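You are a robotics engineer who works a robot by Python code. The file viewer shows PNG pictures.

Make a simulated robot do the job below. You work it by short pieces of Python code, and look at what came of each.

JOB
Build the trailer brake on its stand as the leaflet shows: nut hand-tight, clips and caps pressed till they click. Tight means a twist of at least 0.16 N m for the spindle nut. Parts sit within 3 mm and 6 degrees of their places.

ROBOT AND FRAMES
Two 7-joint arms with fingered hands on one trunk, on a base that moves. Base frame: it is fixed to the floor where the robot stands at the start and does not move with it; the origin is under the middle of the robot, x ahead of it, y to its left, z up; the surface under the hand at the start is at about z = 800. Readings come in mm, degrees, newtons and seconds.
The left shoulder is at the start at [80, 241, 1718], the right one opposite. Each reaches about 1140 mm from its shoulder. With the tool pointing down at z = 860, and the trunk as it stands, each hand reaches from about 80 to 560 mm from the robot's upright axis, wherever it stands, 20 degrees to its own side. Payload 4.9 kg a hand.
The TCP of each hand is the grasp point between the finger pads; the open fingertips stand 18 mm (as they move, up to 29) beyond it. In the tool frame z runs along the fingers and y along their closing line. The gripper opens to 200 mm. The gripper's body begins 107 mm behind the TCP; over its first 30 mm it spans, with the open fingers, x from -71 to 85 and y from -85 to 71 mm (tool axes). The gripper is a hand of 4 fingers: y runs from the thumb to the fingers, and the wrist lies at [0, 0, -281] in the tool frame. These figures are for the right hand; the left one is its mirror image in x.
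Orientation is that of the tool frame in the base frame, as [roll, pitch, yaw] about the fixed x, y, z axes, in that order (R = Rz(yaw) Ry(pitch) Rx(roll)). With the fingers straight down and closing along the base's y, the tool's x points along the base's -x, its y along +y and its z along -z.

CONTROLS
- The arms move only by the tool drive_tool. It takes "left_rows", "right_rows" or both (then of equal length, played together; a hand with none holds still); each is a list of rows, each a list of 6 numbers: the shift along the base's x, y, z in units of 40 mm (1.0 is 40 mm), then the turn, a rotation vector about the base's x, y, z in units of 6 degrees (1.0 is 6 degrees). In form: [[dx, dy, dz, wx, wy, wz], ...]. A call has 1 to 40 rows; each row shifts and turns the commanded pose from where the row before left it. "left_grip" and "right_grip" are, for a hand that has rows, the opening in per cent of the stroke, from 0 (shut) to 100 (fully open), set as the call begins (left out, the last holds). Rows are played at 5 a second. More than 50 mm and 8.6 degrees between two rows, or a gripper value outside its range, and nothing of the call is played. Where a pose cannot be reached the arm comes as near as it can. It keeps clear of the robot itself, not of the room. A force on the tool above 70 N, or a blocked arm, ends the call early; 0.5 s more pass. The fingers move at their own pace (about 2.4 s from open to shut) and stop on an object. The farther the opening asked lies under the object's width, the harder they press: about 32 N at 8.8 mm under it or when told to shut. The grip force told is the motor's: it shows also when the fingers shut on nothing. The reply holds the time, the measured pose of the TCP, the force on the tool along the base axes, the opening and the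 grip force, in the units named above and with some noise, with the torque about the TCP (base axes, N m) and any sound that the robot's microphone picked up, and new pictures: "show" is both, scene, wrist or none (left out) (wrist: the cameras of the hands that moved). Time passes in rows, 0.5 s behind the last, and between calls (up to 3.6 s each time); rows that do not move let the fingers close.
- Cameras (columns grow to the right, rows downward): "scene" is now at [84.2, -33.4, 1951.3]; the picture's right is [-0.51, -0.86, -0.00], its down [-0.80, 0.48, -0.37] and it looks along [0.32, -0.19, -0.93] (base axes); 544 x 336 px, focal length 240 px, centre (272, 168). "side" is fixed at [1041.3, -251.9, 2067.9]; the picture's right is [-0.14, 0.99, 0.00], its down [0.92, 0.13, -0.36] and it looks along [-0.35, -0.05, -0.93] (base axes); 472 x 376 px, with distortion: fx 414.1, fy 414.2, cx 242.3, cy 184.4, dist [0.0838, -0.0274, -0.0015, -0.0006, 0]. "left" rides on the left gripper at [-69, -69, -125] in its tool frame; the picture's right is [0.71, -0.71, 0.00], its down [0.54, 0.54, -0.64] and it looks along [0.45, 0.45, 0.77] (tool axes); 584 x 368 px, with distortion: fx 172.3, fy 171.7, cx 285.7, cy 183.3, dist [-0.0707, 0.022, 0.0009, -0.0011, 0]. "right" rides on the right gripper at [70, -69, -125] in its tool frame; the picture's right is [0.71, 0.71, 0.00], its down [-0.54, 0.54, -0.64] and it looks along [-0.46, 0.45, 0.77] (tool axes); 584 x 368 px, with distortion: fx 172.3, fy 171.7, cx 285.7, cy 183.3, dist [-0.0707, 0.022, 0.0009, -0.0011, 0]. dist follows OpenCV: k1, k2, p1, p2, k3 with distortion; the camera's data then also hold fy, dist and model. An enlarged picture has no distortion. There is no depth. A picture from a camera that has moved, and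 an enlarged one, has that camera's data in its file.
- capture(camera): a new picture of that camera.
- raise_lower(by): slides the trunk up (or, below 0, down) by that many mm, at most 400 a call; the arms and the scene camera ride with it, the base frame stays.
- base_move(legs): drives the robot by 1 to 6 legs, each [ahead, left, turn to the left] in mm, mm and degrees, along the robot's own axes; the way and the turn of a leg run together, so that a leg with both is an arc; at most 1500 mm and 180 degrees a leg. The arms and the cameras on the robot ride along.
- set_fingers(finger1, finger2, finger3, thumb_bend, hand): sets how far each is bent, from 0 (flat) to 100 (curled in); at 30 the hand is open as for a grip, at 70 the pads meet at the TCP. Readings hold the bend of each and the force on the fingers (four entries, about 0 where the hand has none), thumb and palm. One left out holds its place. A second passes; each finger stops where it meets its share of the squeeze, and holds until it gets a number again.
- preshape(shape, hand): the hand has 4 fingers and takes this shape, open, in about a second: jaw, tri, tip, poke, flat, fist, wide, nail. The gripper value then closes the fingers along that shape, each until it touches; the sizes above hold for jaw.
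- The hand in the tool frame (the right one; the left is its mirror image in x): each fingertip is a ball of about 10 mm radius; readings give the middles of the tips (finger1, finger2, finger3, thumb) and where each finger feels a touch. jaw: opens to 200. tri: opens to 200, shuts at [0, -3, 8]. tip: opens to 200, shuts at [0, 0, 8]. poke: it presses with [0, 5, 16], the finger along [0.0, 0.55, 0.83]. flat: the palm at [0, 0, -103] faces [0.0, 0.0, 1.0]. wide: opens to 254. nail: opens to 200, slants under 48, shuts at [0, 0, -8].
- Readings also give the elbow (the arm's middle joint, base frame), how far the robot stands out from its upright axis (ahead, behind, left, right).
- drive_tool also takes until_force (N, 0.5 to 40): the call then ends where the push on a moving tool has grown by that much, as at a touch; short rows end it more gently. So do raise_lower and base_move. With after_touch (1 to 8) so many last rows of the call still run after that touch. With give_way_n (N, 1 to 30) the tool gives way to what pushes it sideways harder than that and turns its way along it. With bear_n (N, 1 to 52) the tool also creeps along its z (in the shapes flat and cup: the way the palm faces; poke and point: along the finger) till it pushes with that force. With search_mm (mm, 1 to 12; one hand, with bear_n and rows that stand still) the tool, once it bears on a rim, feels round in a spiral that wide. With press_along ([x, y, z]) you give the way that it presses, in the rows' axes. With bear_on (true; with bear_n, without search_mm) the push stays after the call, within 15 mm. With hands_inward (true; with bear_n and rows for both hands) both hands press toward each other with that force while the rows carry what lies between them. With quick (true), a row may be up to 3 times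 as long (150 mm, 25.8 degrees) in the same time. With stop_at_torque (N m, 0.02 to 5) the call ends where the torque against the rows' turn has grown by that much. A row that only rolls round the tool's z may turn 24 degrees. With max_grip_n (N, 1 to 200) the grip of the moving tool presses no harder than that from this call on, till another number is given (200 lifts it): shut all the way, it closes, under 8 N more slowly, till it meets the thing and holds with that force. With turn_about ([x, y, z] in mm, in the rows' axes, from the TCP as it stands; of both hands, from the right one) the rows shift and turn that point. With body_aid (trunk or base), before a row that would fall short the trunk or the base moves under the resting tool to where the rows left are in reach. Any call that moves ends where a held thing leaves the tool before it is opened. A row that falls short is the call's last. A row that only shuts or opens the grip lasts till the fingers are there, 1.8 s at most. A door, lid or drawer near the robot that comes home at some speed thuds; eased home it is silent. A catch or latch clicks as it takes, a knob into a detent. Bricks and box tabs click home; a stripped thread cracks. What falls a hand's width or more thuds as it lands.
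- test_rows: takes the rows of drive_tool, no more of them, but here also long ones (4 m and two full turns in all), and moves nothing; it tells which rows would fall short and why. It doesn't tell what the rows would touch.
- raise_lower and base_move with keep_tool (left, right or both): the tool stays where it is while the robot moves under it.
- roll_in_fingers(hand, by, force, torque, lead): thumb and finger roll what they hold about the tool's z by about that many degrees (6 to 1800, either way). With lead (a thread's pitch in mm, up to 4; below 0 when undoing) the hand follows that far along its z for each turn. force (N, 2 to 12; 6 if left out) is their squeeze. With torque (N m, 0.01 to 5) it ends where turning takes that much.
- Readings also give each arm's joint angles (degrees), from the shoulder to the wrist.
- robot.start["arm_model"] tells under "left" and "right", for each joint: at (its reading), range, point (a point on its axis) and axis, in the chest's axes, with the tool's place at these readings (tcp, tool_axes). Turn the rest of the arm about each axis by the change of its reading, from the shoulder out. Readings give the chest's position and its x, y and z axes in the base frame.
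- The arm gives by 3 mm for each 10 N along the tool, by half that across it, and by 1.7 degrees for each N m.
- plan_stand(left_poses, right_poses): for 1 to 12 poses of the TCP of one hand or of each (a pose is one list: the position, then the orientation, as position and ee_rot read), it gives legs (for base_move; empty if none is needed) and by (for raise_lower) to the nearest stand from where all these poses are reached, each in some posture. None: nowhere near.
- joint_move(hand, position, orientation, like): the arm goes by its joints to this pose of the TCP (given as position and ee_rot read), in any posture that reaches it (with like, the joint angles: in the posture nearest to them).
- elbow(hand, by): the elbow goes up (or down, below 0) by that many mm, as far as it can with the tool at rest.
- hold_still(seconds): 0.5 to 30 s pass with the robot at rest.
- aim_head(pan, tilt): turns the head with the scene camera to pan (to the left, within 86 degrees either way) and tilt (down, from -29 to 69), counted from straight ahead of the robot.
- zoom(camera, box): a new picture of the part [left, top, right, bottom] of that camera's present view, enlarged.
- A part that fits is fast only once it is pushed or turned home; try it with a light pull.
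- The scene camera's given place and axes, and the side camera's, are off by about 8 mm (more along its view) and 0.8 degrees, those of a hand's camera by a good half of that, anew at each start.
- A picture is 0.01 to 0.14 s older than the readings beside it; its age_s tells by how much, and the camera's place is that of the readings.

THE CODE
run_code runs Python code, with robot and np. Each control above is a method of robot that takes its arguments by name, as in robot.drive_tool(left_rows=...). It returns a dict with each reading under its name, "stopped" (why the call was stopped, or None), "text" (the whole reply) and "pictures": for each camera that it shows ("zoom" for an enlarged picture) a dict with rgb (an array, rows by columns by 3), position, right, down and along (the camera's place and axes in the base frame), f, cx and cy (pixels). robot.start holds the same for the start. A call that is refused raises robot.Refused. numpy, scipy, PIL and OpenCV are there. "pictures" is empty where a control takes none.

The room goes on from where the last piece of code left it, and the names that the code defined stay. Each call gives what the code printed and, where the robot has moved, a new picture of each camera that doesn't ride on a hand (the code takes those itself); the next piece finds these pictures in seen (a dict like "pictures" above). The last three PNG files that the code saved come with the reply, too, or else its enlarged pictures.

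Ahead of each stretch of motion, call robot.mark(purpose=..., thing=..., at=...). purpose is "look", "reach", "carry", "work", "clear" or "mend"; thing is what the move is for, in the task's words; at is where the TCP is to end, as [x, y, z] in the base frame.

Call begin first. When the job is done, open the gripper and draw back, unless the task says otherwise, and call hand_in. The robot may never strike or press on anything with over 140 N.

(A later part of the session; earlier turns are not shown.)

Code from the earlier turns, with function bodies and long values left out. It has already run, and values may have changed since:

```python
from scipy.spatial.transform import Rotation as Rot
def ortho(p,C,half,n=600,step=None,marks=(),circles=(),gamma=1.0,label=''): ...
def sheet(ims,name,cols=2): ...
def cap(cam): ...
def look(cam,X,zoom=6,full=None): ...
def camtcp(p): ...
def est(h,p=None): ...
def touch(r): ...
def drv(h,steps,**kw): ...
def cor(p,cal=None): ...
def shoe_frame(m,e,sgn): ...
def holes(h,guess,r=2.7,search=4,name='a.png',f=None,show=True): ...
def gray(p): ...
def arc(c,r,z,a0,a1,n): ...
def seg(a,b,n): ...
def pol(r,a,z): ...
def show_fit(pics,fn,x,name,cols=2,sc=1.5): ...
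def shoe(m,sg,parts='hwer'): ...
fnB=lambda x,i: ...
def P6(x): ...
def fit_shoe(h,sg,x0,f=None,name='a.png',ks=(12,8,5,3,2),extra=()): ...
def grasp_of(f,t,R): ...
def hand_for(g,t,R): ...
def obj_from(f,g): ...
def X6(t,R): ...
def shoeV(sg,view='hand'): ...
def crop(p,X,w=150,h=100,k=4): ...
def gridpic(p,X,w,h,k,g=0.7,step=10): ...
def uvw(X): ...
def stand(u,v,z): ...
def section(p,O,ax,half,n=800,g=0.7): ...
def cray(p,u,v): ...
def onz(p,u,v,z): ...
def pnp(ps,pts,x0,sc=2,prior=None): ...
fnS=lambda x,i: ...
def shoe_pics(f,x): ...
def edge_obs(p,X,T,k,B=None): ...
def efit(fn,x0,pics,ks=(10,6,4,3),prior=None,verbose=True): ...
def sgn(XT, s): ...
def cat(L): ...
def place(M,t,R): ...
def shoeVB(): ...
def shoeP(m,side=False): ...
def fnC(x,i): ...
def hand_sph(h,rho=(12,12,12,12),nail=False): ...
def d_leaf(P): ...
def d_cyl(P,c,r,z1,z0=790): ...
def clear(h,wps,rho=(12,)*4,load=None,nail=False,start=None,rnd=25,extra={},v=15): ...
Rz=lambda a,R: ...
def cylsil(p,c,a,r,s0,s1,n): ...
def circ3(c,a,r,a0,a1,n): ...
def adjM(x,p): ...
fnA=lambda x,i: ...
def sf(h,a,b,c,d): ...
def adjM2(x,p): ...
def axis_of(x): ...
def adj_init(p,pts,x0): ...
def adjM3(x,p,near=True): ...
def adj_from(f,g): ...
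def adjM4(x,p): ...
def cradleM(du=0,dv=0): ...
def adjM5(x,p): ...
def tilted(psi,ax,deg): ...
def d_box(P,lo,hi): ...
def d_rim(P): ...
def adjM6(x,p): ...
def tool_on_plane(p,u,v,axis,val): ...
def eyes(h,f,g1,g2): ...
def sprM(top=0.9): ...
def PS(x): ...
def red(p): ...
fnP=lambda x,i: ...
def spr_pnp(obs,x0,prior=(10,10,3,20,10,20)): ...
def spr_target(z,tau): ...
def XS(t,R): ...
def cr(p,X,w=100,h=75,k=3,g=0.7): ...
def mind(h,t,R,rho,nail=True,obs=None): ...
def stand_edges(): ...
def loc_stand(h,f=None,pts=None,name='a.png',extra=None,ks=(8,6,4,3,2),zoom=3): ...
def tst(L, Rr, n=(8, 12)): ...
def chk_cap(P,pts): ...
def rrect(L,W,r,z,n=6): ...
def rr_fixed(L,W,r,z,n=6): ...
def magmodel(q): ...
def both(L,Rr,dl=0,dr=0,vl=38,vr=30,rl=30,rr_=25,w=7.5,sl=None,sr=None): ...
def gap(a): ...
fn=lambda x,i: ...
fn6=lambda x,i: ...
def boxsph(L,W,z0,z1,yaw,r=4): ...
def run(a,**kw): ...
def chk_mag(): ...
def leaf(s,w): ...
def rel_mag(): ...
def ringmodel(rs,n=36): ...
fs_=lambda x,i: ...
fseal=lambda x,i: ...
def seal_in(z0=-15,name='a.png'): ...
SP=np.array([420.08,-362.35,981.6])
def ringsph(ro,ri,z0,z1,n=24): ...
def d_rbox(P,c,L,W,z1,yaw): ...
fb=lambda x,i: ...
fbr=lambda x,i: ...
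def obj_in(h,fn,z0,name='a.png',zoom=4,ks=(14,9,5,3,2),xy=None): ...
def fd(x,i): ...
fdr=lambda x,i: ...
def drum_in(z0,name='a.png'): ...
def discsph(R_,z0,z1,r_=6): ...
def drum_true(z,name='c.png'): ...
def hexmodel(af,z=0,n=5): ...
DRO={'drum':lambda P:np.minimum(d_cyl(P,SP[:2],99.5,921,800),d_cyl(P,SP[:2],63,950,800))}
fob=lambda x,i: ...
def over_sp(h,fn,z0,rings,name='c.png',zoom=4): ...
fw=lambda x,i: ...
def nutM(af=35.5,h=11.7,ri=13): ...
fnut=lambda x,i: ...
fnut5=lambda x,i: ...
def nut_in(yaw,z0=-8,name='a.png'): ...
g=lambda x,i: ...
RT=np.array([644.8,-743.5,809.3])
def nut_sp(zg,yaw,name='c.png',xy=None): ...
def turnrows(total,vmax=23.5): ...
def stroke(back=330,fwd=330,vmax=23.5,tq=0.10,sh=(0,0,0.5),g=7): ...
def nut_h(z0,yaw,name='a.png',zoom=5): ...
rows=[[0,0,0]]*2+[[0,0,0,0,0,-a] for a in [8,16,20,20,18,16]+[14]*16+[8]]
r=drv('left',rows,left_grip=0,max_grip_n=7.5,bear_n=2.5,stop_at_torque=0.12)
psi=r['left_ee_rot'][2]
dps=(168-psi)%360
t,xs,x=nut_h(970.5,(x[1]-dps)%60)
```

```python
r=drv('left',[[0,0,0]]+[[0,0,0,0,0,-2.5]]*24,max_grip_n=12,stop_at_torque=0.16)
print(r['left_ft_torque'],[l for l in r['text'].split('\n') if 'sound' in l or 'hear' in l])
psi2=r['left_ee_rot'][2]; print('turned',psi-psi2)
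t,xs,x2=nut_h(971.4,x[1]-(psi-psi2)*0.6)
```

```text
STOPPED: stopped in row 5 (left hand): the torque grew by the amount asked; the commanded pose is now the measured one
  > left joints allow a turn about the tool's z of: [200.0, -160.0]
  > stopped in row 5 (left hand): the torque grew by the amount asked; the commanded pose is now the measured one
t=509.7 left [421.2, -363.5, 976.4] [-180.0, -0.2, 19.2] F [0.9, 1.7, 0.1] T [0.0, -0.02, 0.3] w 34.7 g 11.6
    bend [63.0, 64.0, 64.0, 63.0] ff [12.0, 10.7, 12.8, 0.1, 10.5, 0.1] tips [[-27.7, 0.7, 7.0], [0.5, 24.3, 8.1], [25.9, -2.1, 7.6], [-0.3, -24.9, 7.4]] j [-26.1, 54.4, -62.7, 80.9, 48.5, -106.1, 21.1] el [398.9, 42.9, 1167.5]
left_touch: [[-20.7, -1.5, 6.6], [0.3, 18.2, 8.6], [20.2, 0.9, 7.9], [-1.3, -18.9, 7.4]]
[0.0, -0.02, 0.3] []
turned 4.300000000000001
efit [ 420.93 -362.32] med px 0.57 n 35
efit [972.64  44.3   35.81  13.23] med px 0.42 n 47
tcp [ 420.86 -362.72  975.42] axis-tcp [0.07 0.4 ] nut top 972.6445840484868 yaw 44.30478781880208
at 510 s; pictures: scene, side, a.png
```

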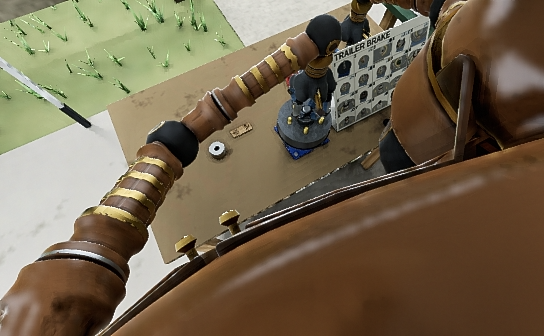

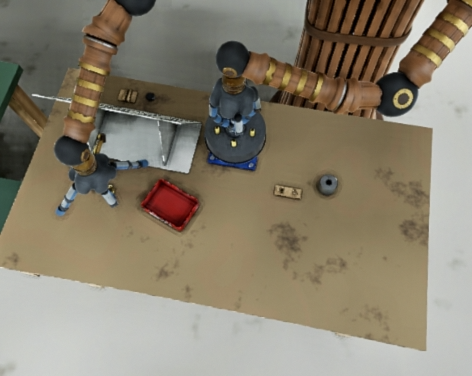

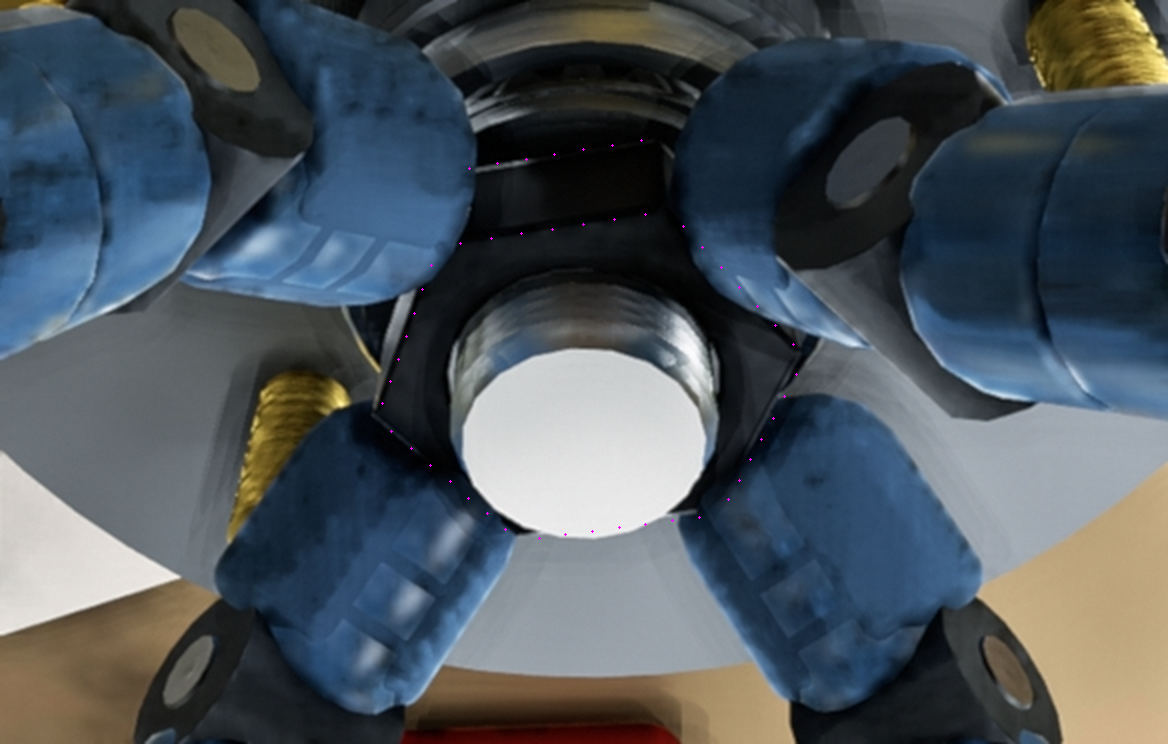

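```python
RTR=[(18.85,-1),(17.5,1),(13.9,-1),(12.6,1)]
fret=lambda x,i:place(ringmodel(RTR),*P6(list(x)+[0]))
fr=cap('right'); t,R=camtcp(fr); pr=look('right',RT,5,fr)
g4=lambda x,i:place(ringmodel([(x[3],-1),(x[4],1),(x[5],-1),(x[6],1)]),np.array(x[:3]),Rot.identity())
xr=efit(g4,[644.8,-743.7,809.3,18.85,17.5,13.9,12.6],[pr],ks=(12,8,4,2),prior=[4,4,0.3,.5,.5,.5,.5]); show_fit([pr],g4,xr,'a.png',cols=1,sc=2); print(t,xr[:3]-t)
CP=np.array([524,-45.5,839.5])
b=look('side',CP,6); c=look('scene',CP,6)
sheet([ortho(p_,CP,50,640,circles=[(CP,28.5),(CP,10.6),(CP-[0,0,38.8],28.5)]) for p_ in (b,c)],'c.png')
```

```text
efit [ 644.65 -742.54  809.29   18.81   17.41   13.82   12.59] med px 0.10 n 151
[ 644.8  -745.05  826.16] [ -0.14   2.51 -16.87]
at 510 s; pictures: a.png, c.png
```

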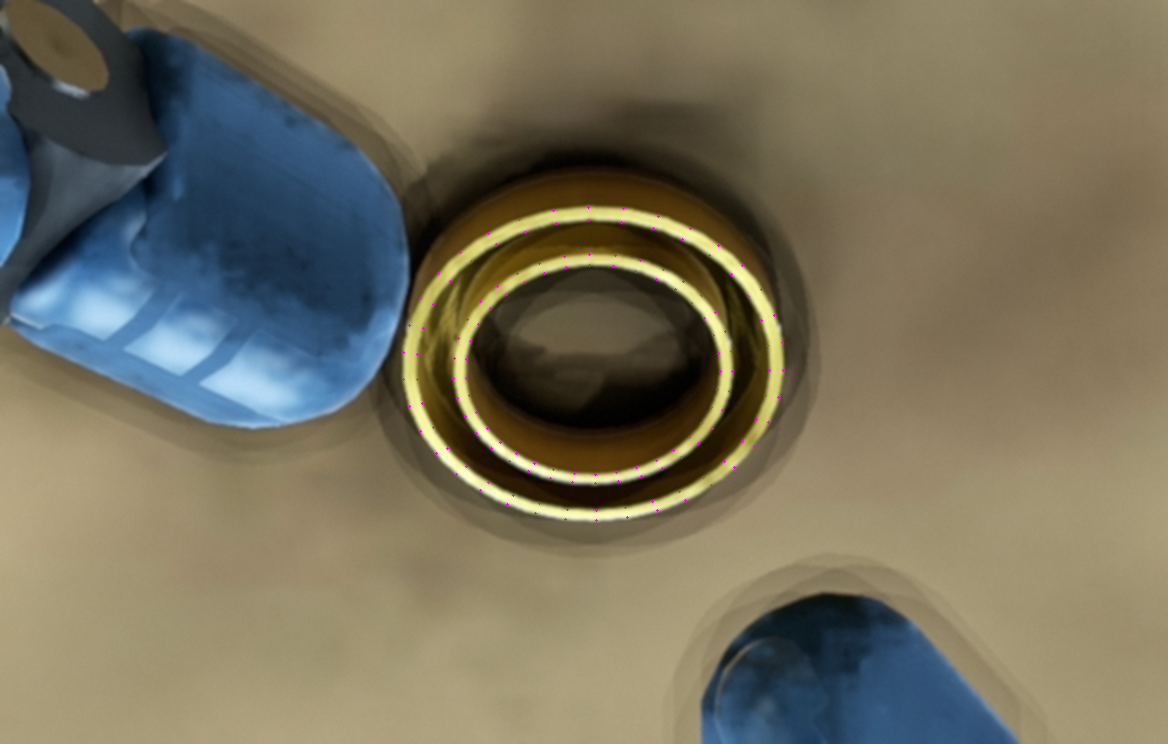

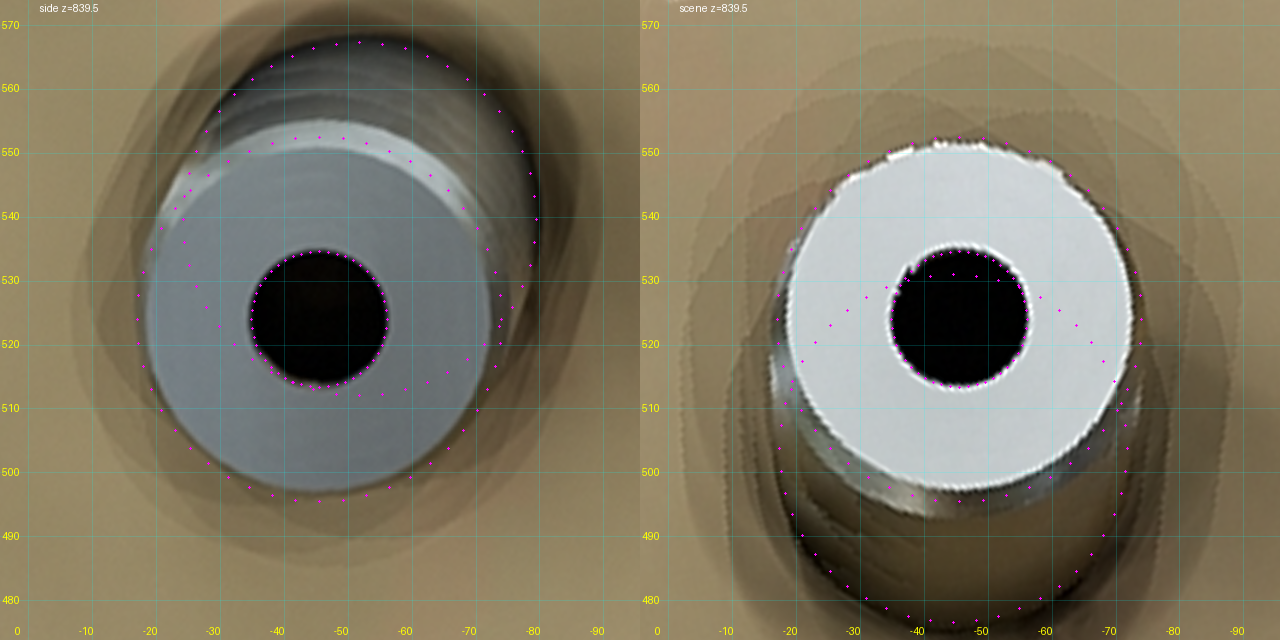

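```python
CP=np.array([524.2,-45.6,839.5])
sl=est('left'); sr=est('right')
wL=[((sl[0][0],sl[0][1],1022),19),((470,-230,1005),30),((CP[0],CP[1]-2,905),42),((CP[0],CP[1],868),42)]
clear('left',wL,rho=(48,)*4,extra=DRO,rnd=30)
robot.mark(purpose='reach',thing='nut retainer and grease cap',at=[644.7,-742.6,805])
a=both(wL,[((sr[0][0]-0.1,sr[0][1]+2.5,sr[0][2]-8),133),((sr[0][0]-0.1,sr[0][1]+2.5,806),133)],dl=1,dr=8,vl=36,vr=6,rl=30,rr_=3,sl=sl,sr=sr)
r=run(a,left_grip=38,max_grip_n=200)
f,t,xq=obj_in('right',fret,3.3,zoom=5)
b=look('side',[SP[0],SP[1],970],6); c=look('scene',[SP[0],SP[1],970],6)
T=np.array([SP[0],SP[1],971.4])
sheet([ortho(p_,T,40,640,circles=[(T,13),(T-[0,0,12.2],22.05)],marks=[T+[20.7*np.cos(a),20.7*np.sin(a),0] for a in np.radians(43+30+60*np.arange(6))]) for p_ in (b,c)],'c.png')
```

```text
('hand', 'leaf') 50.6 tcp [ 421. -363.  976.] pt [  0.  82. -50.]
('hand', 'spindle') 23.0 tcp [ 421. -363.  989.] pt [  0. -48.   8.]
('hand', 'shoes') 62.8 tcp [ 421. -363.  976.] pt [ 0. 48.  8.]
('hand', 'pins') 59.9 tcp [ 421. -363.  976.] pt [ 0. 48.  8.]
('hand', 'drum') 6.7 tcp [ 421. -363.  976.] pt [-48.   0.   8.]
rows 16 14
  > left joints allow a turn about the tool's z of: [220.0, -170.0]
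  > right joints allow a turn about the tool's z of: [230.0, -110.0]
t=514.4 left [524.0, -45.6, 867.3] [179.8, 0.0, 41.9] F [-0.1, 0.3, 0.6] T [0.02, -0.01, -0.02] w 76.4 g 0.1
    bend [55.0, 55.0, 55.0, 55.0] ff [0.0, 0.0, 0.0, 0.0, 0.1, 0.0] tips [[-48.4, -0.1, 8.1], [0.6, 46.4, 8.3], [47.3, 0.1, 7.8], [0.8, -46.2, 7.6]] j [25.5, 55.4, -98.1, 105.3, 54.5, -92.0, 33.4] el [425.7, 361.1, 1157.3]
t=514.4 right [643.9, -744.7, 806.4] [-179.8, 0.2, 132.8] F [0.6, 0.1, 0.1] T [0.01, 0.02, 0.01] w 48.4 g 0.1
    bend [0.0, 66.0, 0.0, 55.0] ff [0.1, 0.1, 0.0, 0.1, 0.0, 0.1] tips [[143.4, 0.2, -10.1], [0.0, 33.4, -8.0], [-146.2, 0.0, -13.6], [0.0, -34.0, -8.0]] j [63.9, 75.6, -116.7, 47.6, 96.8, -60.5, -57.3] el [302.5, -610.2, 1289.3]
efit [ 644.96 -741.84  807.78    0.06    0.05] med px 0.16 n 149
right [ 644.55 -742.25  805.6 ] off [0.41 0.41 2.18] tilt [0.06 0.05]
at 514 s; pictures: scene, side, a.png, c.png
```

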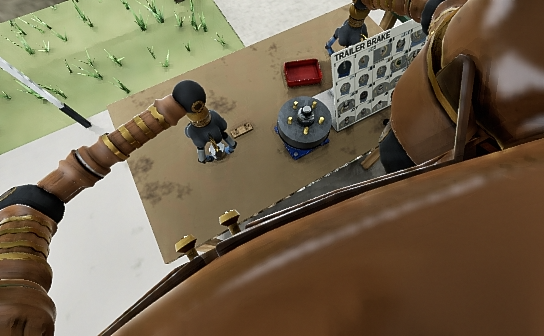

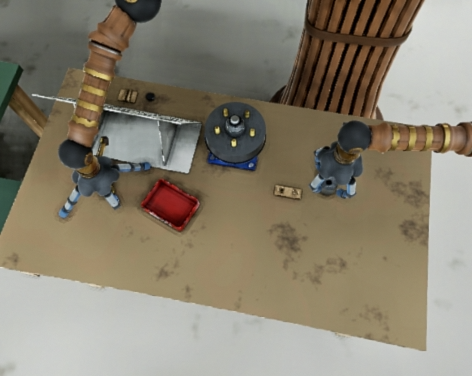

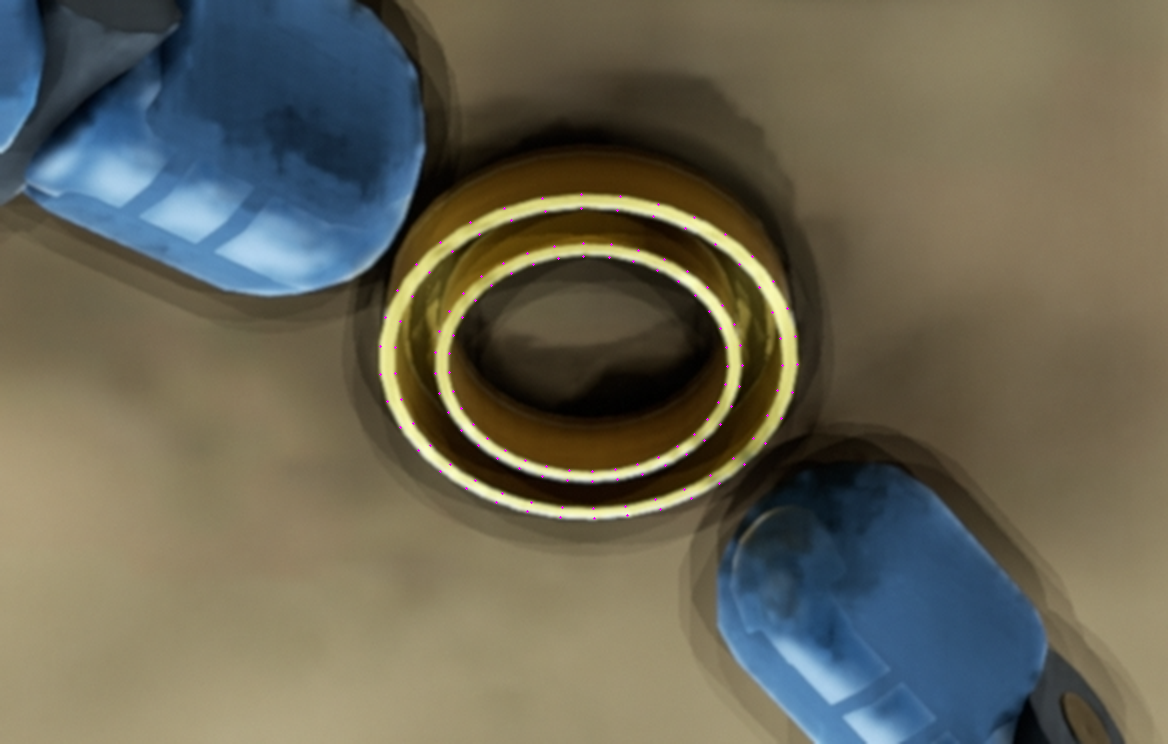

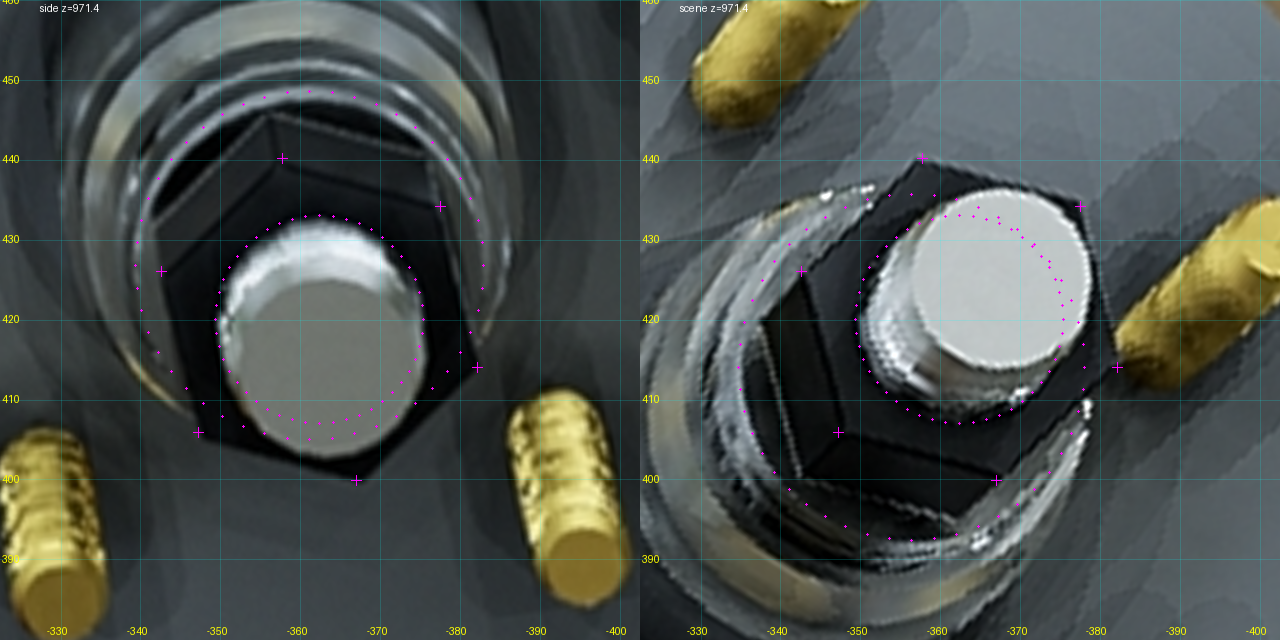

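```python
r=drv('right',[[0.3,0.4,-2],[0,0,-1],[0,0,0],[0,0,0]],bear_n=3)
r=drv('right',[[0,0,0]]*5,right_grip=0,max_grip_n=5,bear_n=3)
f,t,xq=obj_in('right',fret,6.5,zoom=5)
```

```text
> right joints allow a turn about the tool's z of: [230.0, -110.0]
t=515.5 right [645.7, -743.5, 801.1] [-179.7, 0.1, 132.8] F [-0.7, -0.3, 3.7] T [0.02, 0.04, -0.01] w 48.4 g 0.1
    bend [0.0, 66.0, 0.0, 55.0] ff [0.0, 1.7, 0.1, 0.0, 2.1, 0.1] tips [[143.4, 0.2, -10.1], [-0.8, 33.0, -9.6], [-146.2, 0.0, -13.6], [-0.2, -33.0, -8.0]] j [63.3, 74.9, -116.4, 46.2, 96.7, -60.5, -57.9] el [303.3, -609.4, 1280.5]
right_touch: [-, [1.5, 31.4, 1.2], -, [0.9, -30.8, 1.4]]
  > right joints allow a turn about the tool's z of: [230.0, -110.0]
t=517.0 right [645.3, -743.5, 802.2] [-179.8, 0.1, 132.8] F [-1.1, -0.8, 4.9] T [0.01, -0.01, 0.0] w 34.2 g 4.9
    bend [10.0, 70.0, 11.0, 58.0] ff [2.7, 3.1, 2.6, 0.0, 3.1, 0.0] tips [[138.2, -0.1, -6.3], [0.2, 26.3, -8.0], [-136.8, -0.5, -6.4], [-0.2, -25.1, -7.9]] j [63.4, 74.9, -116.3, 46.2, 96.7, -60.6, -58.0] el [303.3, -609.4, 1280.5]
right_touch: [[137.3, -0.1, 1.1], [-0.8, 17.7, -7.5], [-137.3, 0.2, 1.5], [1.9, -19.1, -5.9]]
efit [ 644.19 -742.15  809.79    0.48   -0.21] med px 0.15 n 142
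right [ 645.09 -742.21  802.68] off [-0.9   0.06  7.11] tilt [ 0.48 -0.21]
at 517 s; pictures: scene, side, a.png
```

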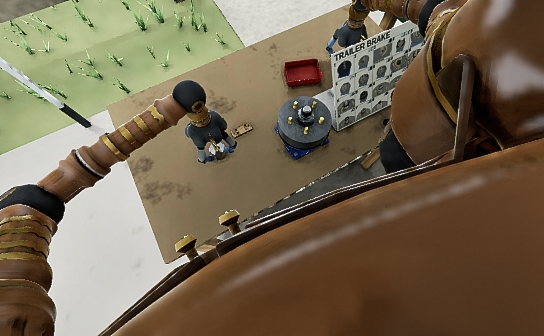

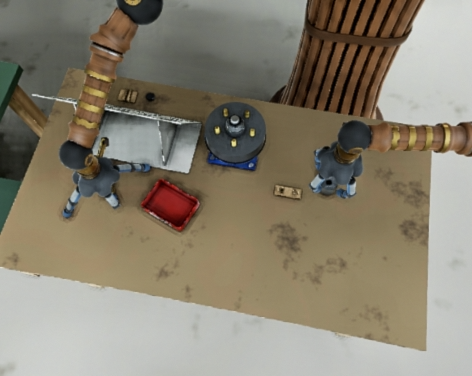

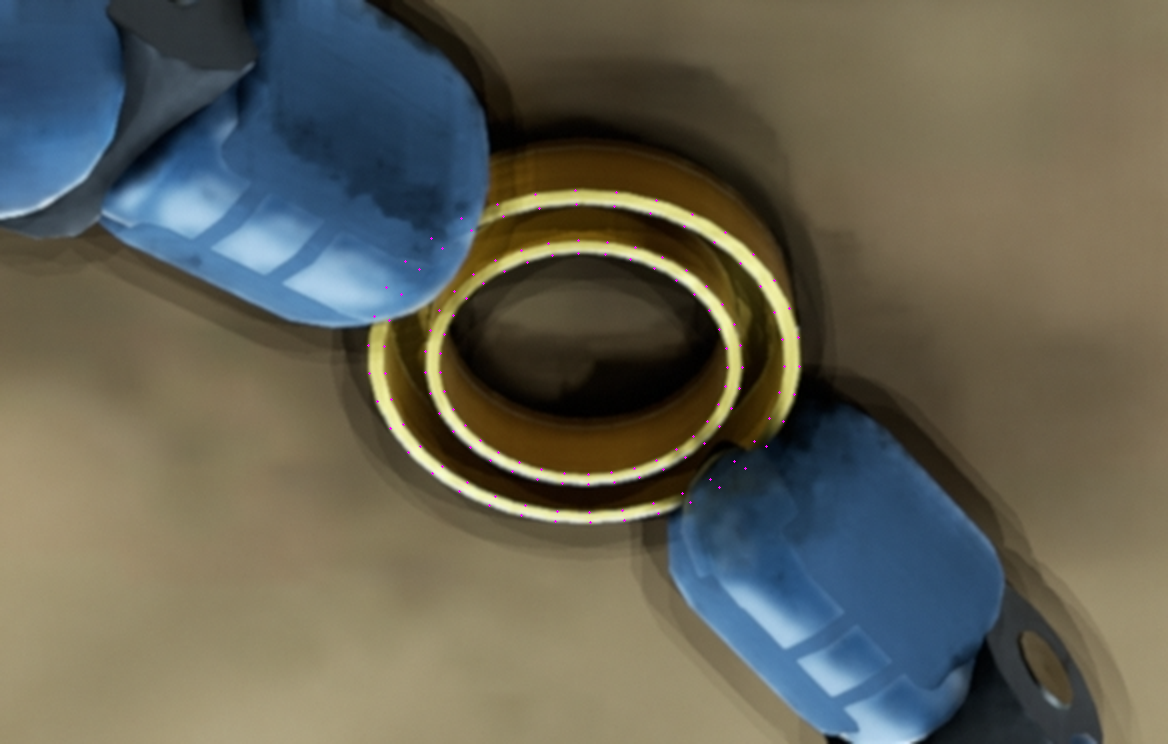

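```python
robot.mark(purpose='carry',thing='nut retainer',at=[420,-362,990])
r=drv('right',[[0,0,3],[0,0,5],[0,0,6],[0,0,4]])
f,t,xq=obj_in('right',fret,7,zoom=5)
```

```text
> right joints allow a turn about the tool's z of: [230.0, -110.0]
t=518.2 right [645.2, -744.5, 818.5] [-179.8, 0.2, 132.8] F [0.7, -0.8, 0.1] T [0.01, 0.02, -0.01] w 32.9 g 4.4
    bend [21.0, 70.0, 16.0, 58.0] ff [0.0, 3.6, 0.0, 0.0, 3.5, 0.0] tips [[121.1, -0.2, 3.4], [0.0, 25.8, -8.3], [-130.0, -0.3, 0.1], [-0.2, -25.1, -7.9]] j [64.6, 76.3, -115.9, 49.1, 96.1, -61.4, -56.5] el [297.1, -610.7, 1293.7]
right_touch: [-, [-0.3, 18.4, -6.3], -, [1.0, -19.6, -6.3]]
efit [ 644.08 -742.66  824.19    0.37   -0.1 ] med px 0.17 n 142
right [ 644.85 -742.85  817.47] off [-0.77  0.19  6.72] tilt [ 0.37 -0.1 ]
at 518 s; pictures: scene, side, a.png
```

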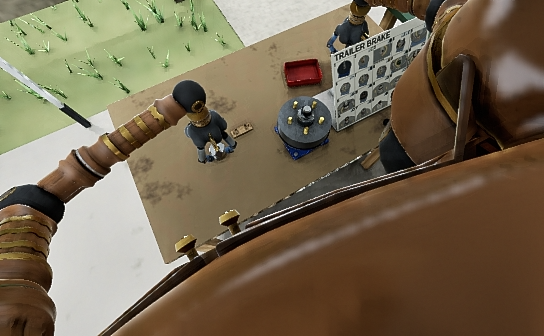

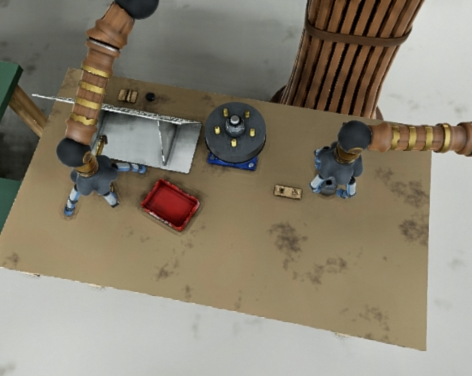

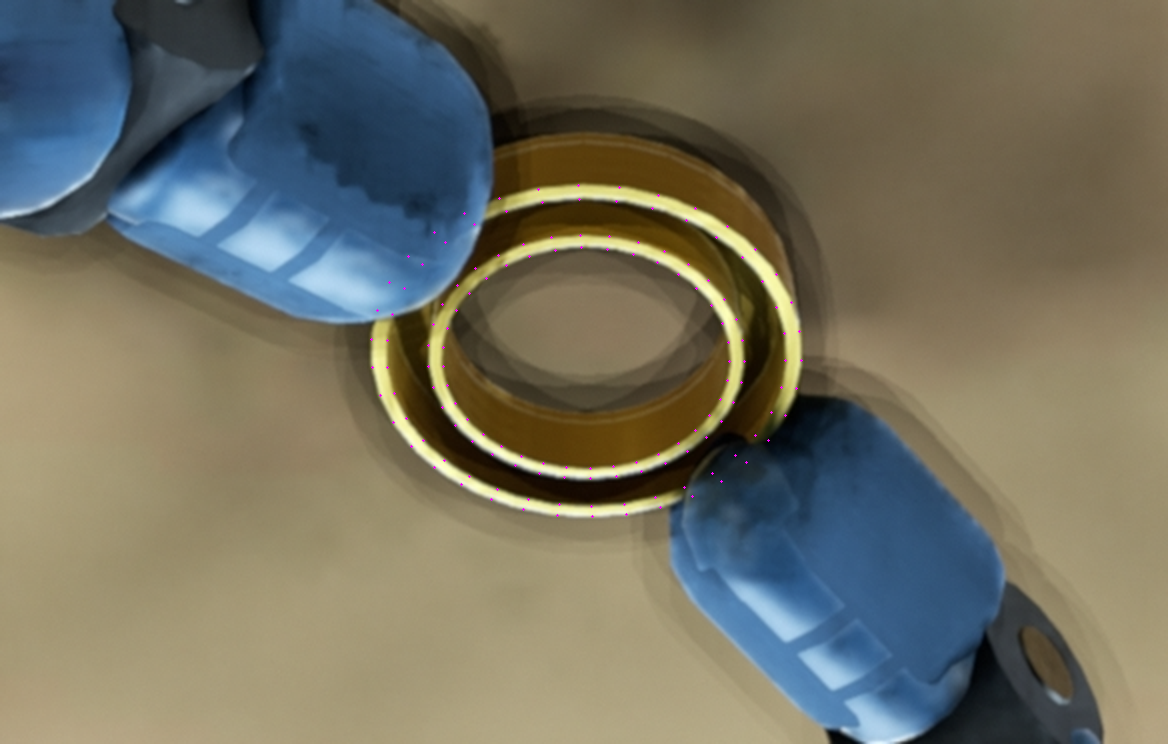

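```python
CPR=[(26.8,0),(10.6,0)]
fl=cap('left'); t,R=camtcp(fl); p=look('left',CP,3.5,fl)
g2=lambda x,i:place(cat([arc([0,0],x[3],0,0,350,36),arc([0,0],x[4],0,0,350,36)]),np.array(x[:3]),Rot.identity())
xc=efit(g2,[CP[0],CP[1],CP[2],26.8,10.7],[p],ks=(12,8,4,2),prior=[4,4,0.3,.5,.5]); show_fit([p],g2,xc,'a.png',cols=1,sc=2); print(t,xc[:3]-t)
RING=ringsph(19,12.6,-7,2)
wR=[((646,-743,880),133),((685,-700,950),133),((690,-480,1010),133),((560,-375,1020),133),((SP[0]+0.8,SP[1]-0.2,1018),133),((SP[0]+0.8,SP[1]-0.2,992),133)]
clear('right',wR,rho=(130,26,130,26),nail=True,load=RING,extra=DRO,rnd=30)
```

```text
efit [524.23 -45.   839.51  27.05  10.79] med px 0.07 n 77
[522.35 -44.33 867.26] [  1.88  -0.67 -27.75]
('hand', 'leaf') 33.0 tcp [ 658. -730.  902.] pt [  74.  -73. -135.]
('hand', 'spindle') 11.3 tcp [ 421. -363.  992.] pt [  0. -26.  -8.]
('hand', 'shoes') 91.1 tcp [ 421. -363.  992.] pt [130.   0.  -4.]
('hand', 'pins') 99.4 tcp [ 421. -363.  992.] pt [  0. -26.  -8.]
('hand', 'drum') 39.0 tcp [ 421. -363.  992.] pt [ 0. 26. -8.]
('load', 'leaf') 109.3 tcp [ 502. -370. 1019.] pt [-11. -11.  -4.]
('load', 'spindle') 8.6 tcp [ 421. -363.  992.] pt [14. -8. -1.]
('load', 'shoes') 109.2 tcp [ 421. -363.  992.] pt [-15.   4.  -1.]
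('load', 'pins') 101.2 tcp [ 421. -363.  992.] pt [-11. -11.  -1.]
('load', 'drum') 40.0 tcp [ 421. -363.  992.] pt [16.  0. -1.]
at 518 s; pictures: a.png
```

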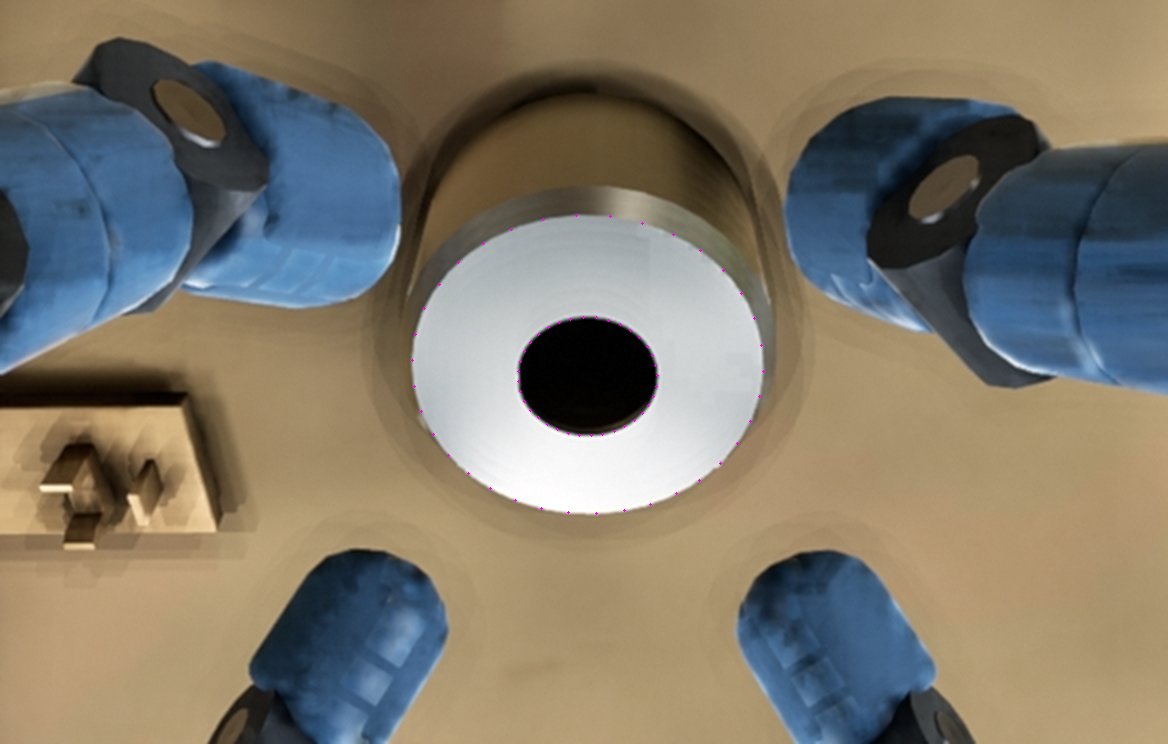

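```python
sl=est('left'); sr=est('right')
a=both([((sl[0][0]+1.6,sl[0][1]-0.6,855),42),((sl[0][0]+1.6,sl[0][1]-0.6,834),42)],wR,dl=12,dr=0,vl=7,vr=30,rl=4,rr_=30,sl=sl,sr=sr)
r=run(a)
f,t,xq,x=over_sp('right',fret,6.8,RTR,zoom=5)
```

```text
rows 19 26
  > left joints allow a turn about the tool's z of: [220.0, -170.0]
  > right joints allow a turn about the tool's z of: [170.0, -200.0]
t=523.8 left [525.1, -45.8, 832.1] [179.9, 0.0, 41.8] F [-0.3, 0.2, -0.4] T [0.0, -0.01, -0.01] w 76.4 g 0.0
    bend [55.0, 55.0, 55.0, 55.0] ff [0.0, 0.0, 0.1, 0.1, 0.0, 0.0] tips [[-48.4, -0.1, 8.1], [0.6, 46.4, 8.3], [47.3, 0.1, 7.8], [0.8, -46.2, 7.6]] j [25.2, 53.6, -99.7, 101.8, 52.5, -89.2, 31.9] el [420.5, 354.3, 1143.5]
t=523.8 right [419.8, -362.7, 991.6] [179.7, -0.2, 133.2] F [-0.6, -0.1, -0.3] T [-0.02, 0.01, -0.01] w 32.8 g 4.7
    bend [22.0, 70.0, 16.0, 58.0] ff [0.0, 3.7, 0.0, 0.0, 3.6, 0.0] tips [[120.7, 1.0, 3.6], [0.0, 25.8, -8.3], [-130.0, -0.3, 0.1], [-0.2, -25.1, -7.9]] j [76.5, 100.5, -120.4, 138.1, 73.6, -61.8, 19.7] el [218.2, -663.4, 1475.5]
right_touch: [-, [-0.3, 17.5, -5.7], -, [1.2, -18.6, -5.8]]
efit [ 419.37 -361.22  996.94    0.94    0.01] med px 0.18 n 131
right [ 420.06 -361.13  990.64] off [-0.68 -0.08  6.3 ] tilt [0.94 0.01]
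efit [ 419.9  -361.12  996.95] med px 0.44 n 183
off from axis [-0.18  1.23] top 996.9540812452539
at 524 s; pictures: scene, side, a.png, c.png
```

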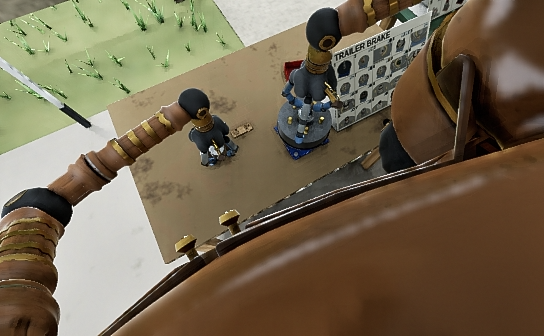

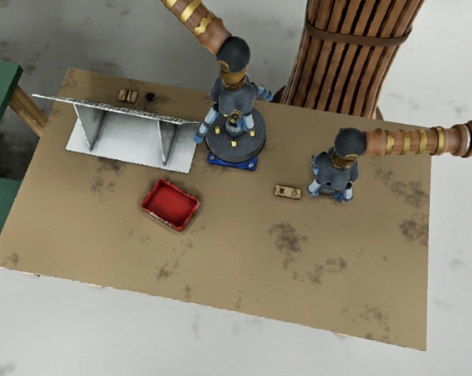

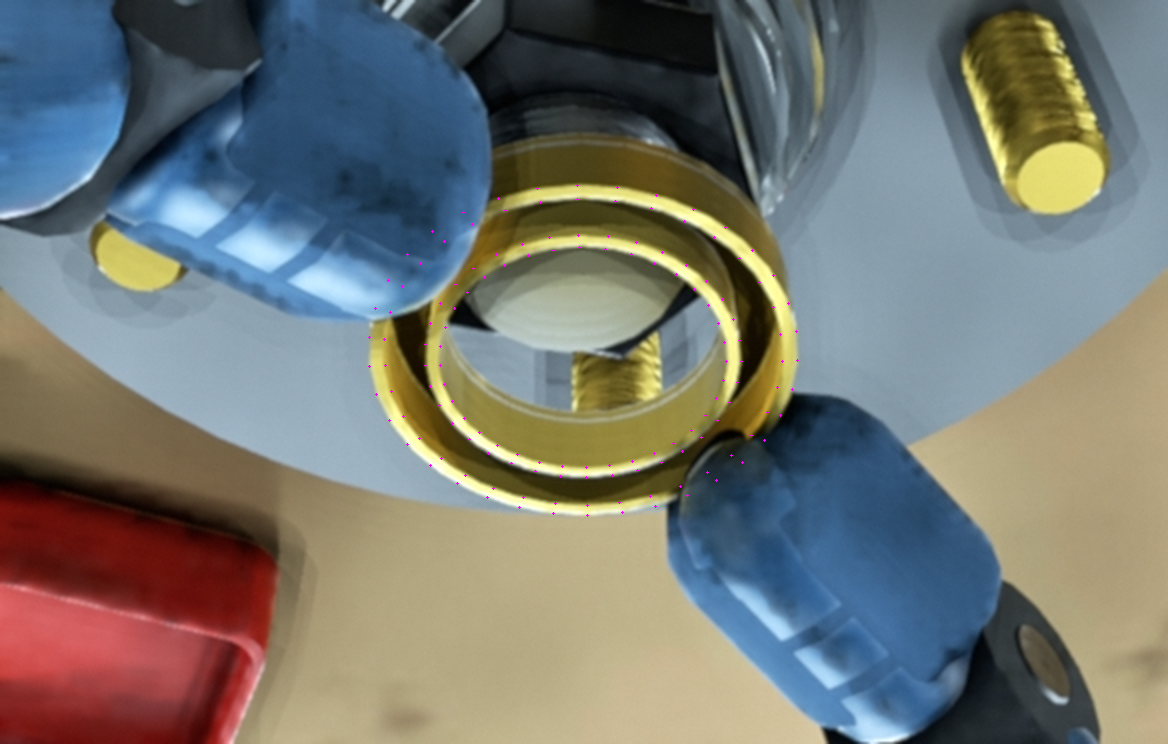

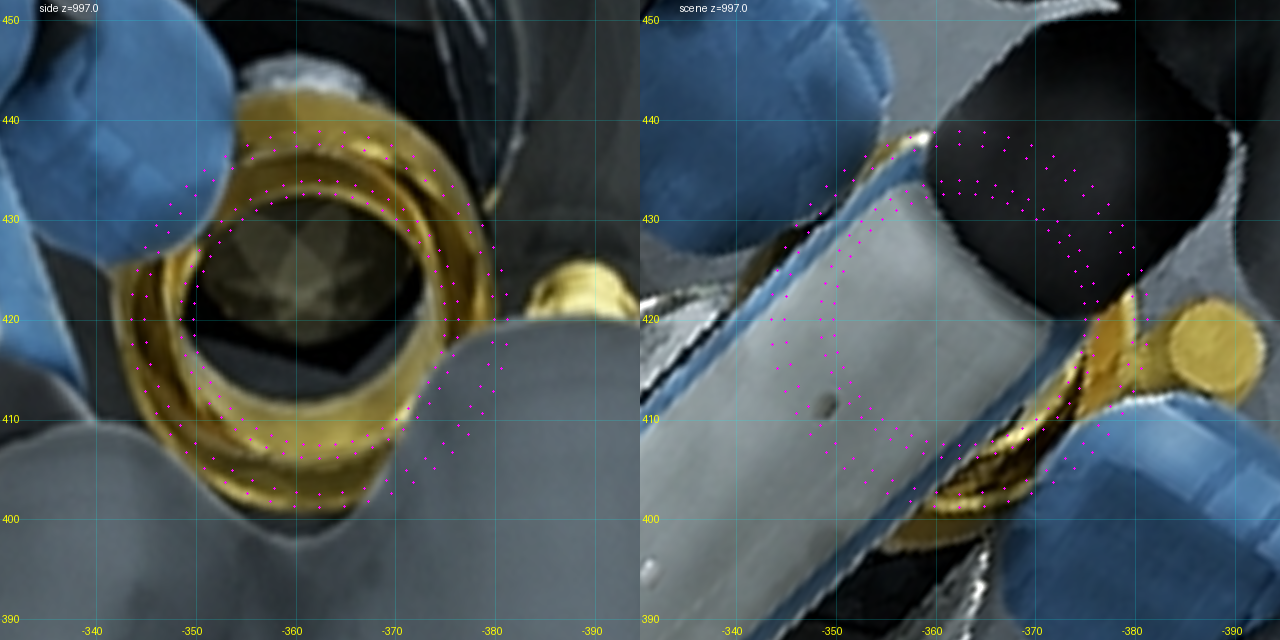

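```python
r=drv('right',[[0.3,-0.9,-3.5],[0.1,-0.4,-2.8]],until_force=3)
f,t,xq,x=over_sp('right',fret,6.5,RTR,zoom=5)
```

```text
> right joints allow a turn about the tool's z of: [170.0, -190.0]
t=524.8 right [419.9, -363.8, 986.3] [179.7, -0.2, 133.2] F [-1.1, 0.4, -0.4] T [-0.02, -0.02, 0.01] w 32.8 g 5.1
    bend [22.0, 70.0, 16.0, 58.0] ff [0.0, 3.6, 0.0, 0.0, 3.6, 0.0] tips [[120.7, 1.0, 3.6], [0.0, 25.8, -8.3], [-130.0, -0.3, 0.1], [-0.2, -25.1, -7.9]] j [76.4, 99.9, -121.1, 137.7, 72.8, -61.7, 19.6] el [217.4, -665.4, 1468.1]
right_touch: [-, [-0.2, 17.5, -6.1], -, [0.8, -18.6, -5.5]]
efit [ 420.76 -361.03  992.1     0.88   -0.01] med px 0.20 n 134
right [ 421.36 -360.95  985.86] off [-0.6  -0.08  6.24] tilt [ 0.88 -0.01]
efit [ 420.08 -362.31  990.84] med px 0.53 n 190
off from axis [-0.    0.04] top 990.8427887987489
at 525 s; pictures: scene, side, a.png, c.png
```

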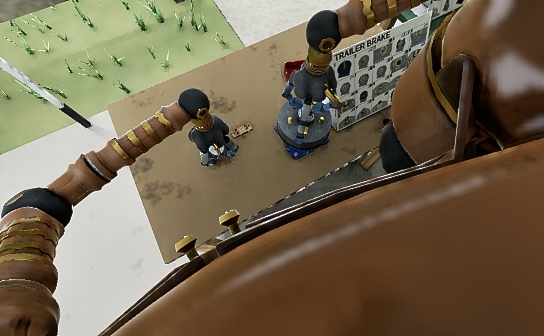

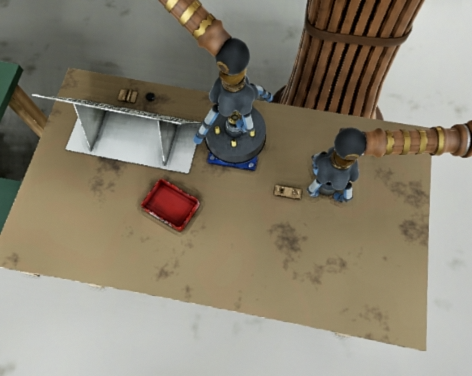

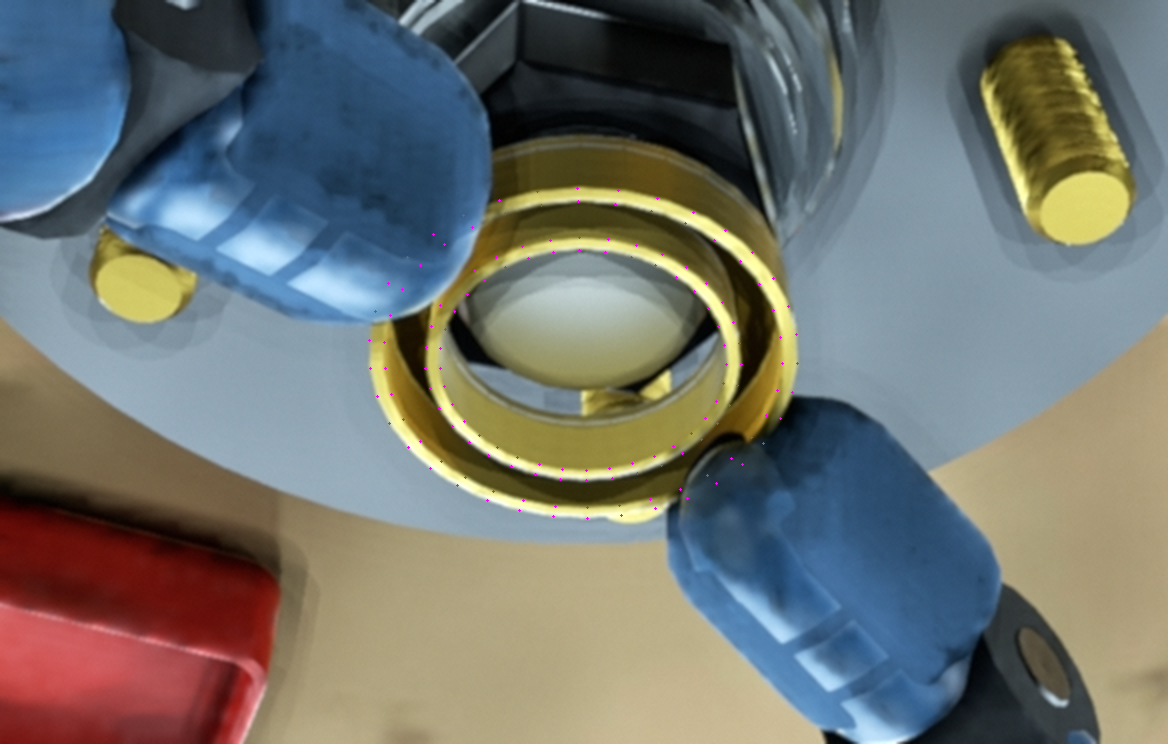

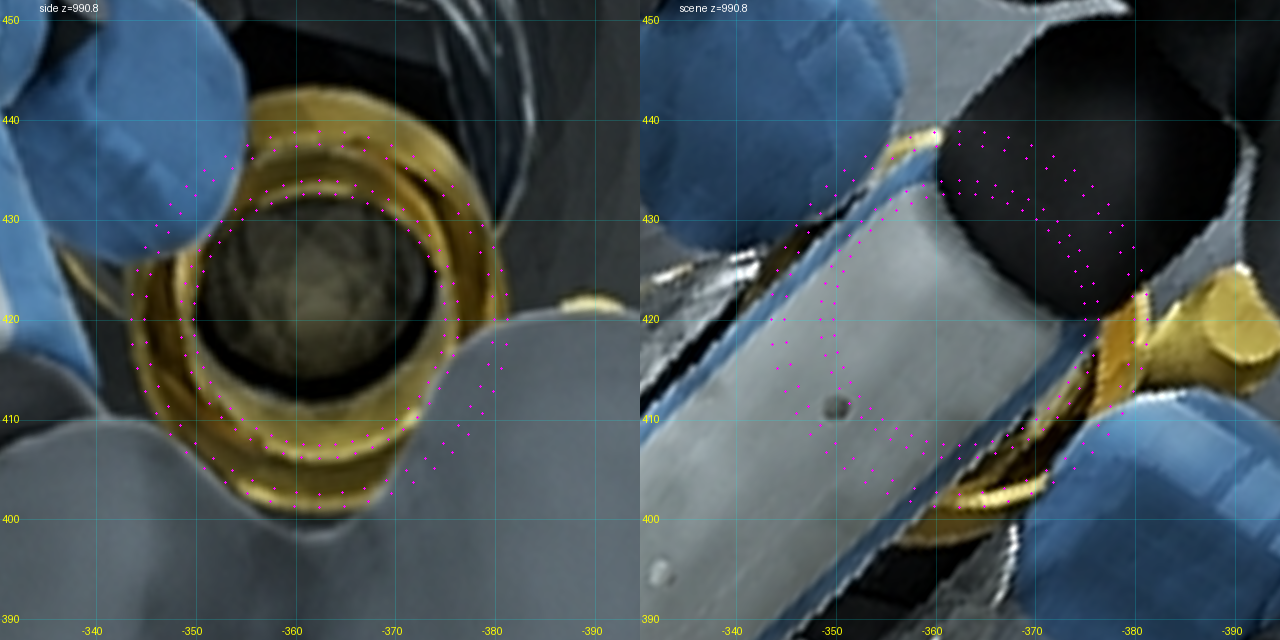

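```python
r=drv('right',[[0,-0.1,-1],[0,0,-1.2],[0,0,-1.2],[0,0,-1.4],[0,0,-1.4],[0,0,-1.4],[0,0,-1.4],[0,0,-1.2],[0,0,-1.2],[0,0,-1]],until_force=3)
print([l for l in r['text'].split('\n') if any(w in l for w in('sound','hear','click'))])
f,t,xq,x=over_sp('right',fret,6.5,RTR,zoom=5)
```

```text
STOPPED: stopped in row 10 (right hand): the force on the tool changed by as much as was asked; the commanded pose now lies on the row's line, as far along as the tool got
  > right joints allow a turn about the tool's z of: [180.0, -200.0]
  > stopped in row 10 (right hand): the force on the tool changed by as much as was asked; the commanded pose now lies on the row's line, as far along as the tool got
t=527.5 right [420.9, -363.0, 975.5] [179.7, -0.1, 133.2] F [-0.3, 0.6, 1.3] T [-0.03, -0.01, 0.02] w 33.2 g 4.6
    bend [22.0, 70.0, 16.0, 58.0] ff [0.1, 4.5, 0.0, 0.0, 4.0, 0.0] tips [[120.7, 1.0, 3.6], [1.2, 25.8, -8.0], [-130.0, -0.3, 0.1], [-0.2, -25.1, -7.9]] j [76.2, 98.8, -122.1, 136.9, 71.5, -61.7, 19.7] el [221.0, -666.3, 1462.6]
right_touch: [-, [-0.6, 18.0, -5.9], -, [1.5, -19.6, -5.6]]
[]
efit [ 420.45 -362.49  982.09    0.37    0.16] med px 0.17 n 137
right [ 421.49 -362.87  975.3 ] off [-1.04  0.38  6.79] tilt [0.37 0.16]
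efit [ 420.37 -362.82  981.18] med px 0.38 n 195
off from axis [ 0.29 -0.47] top 981.1812185657559
at 528 s; pictures: scene, side, a.png, c.png
```

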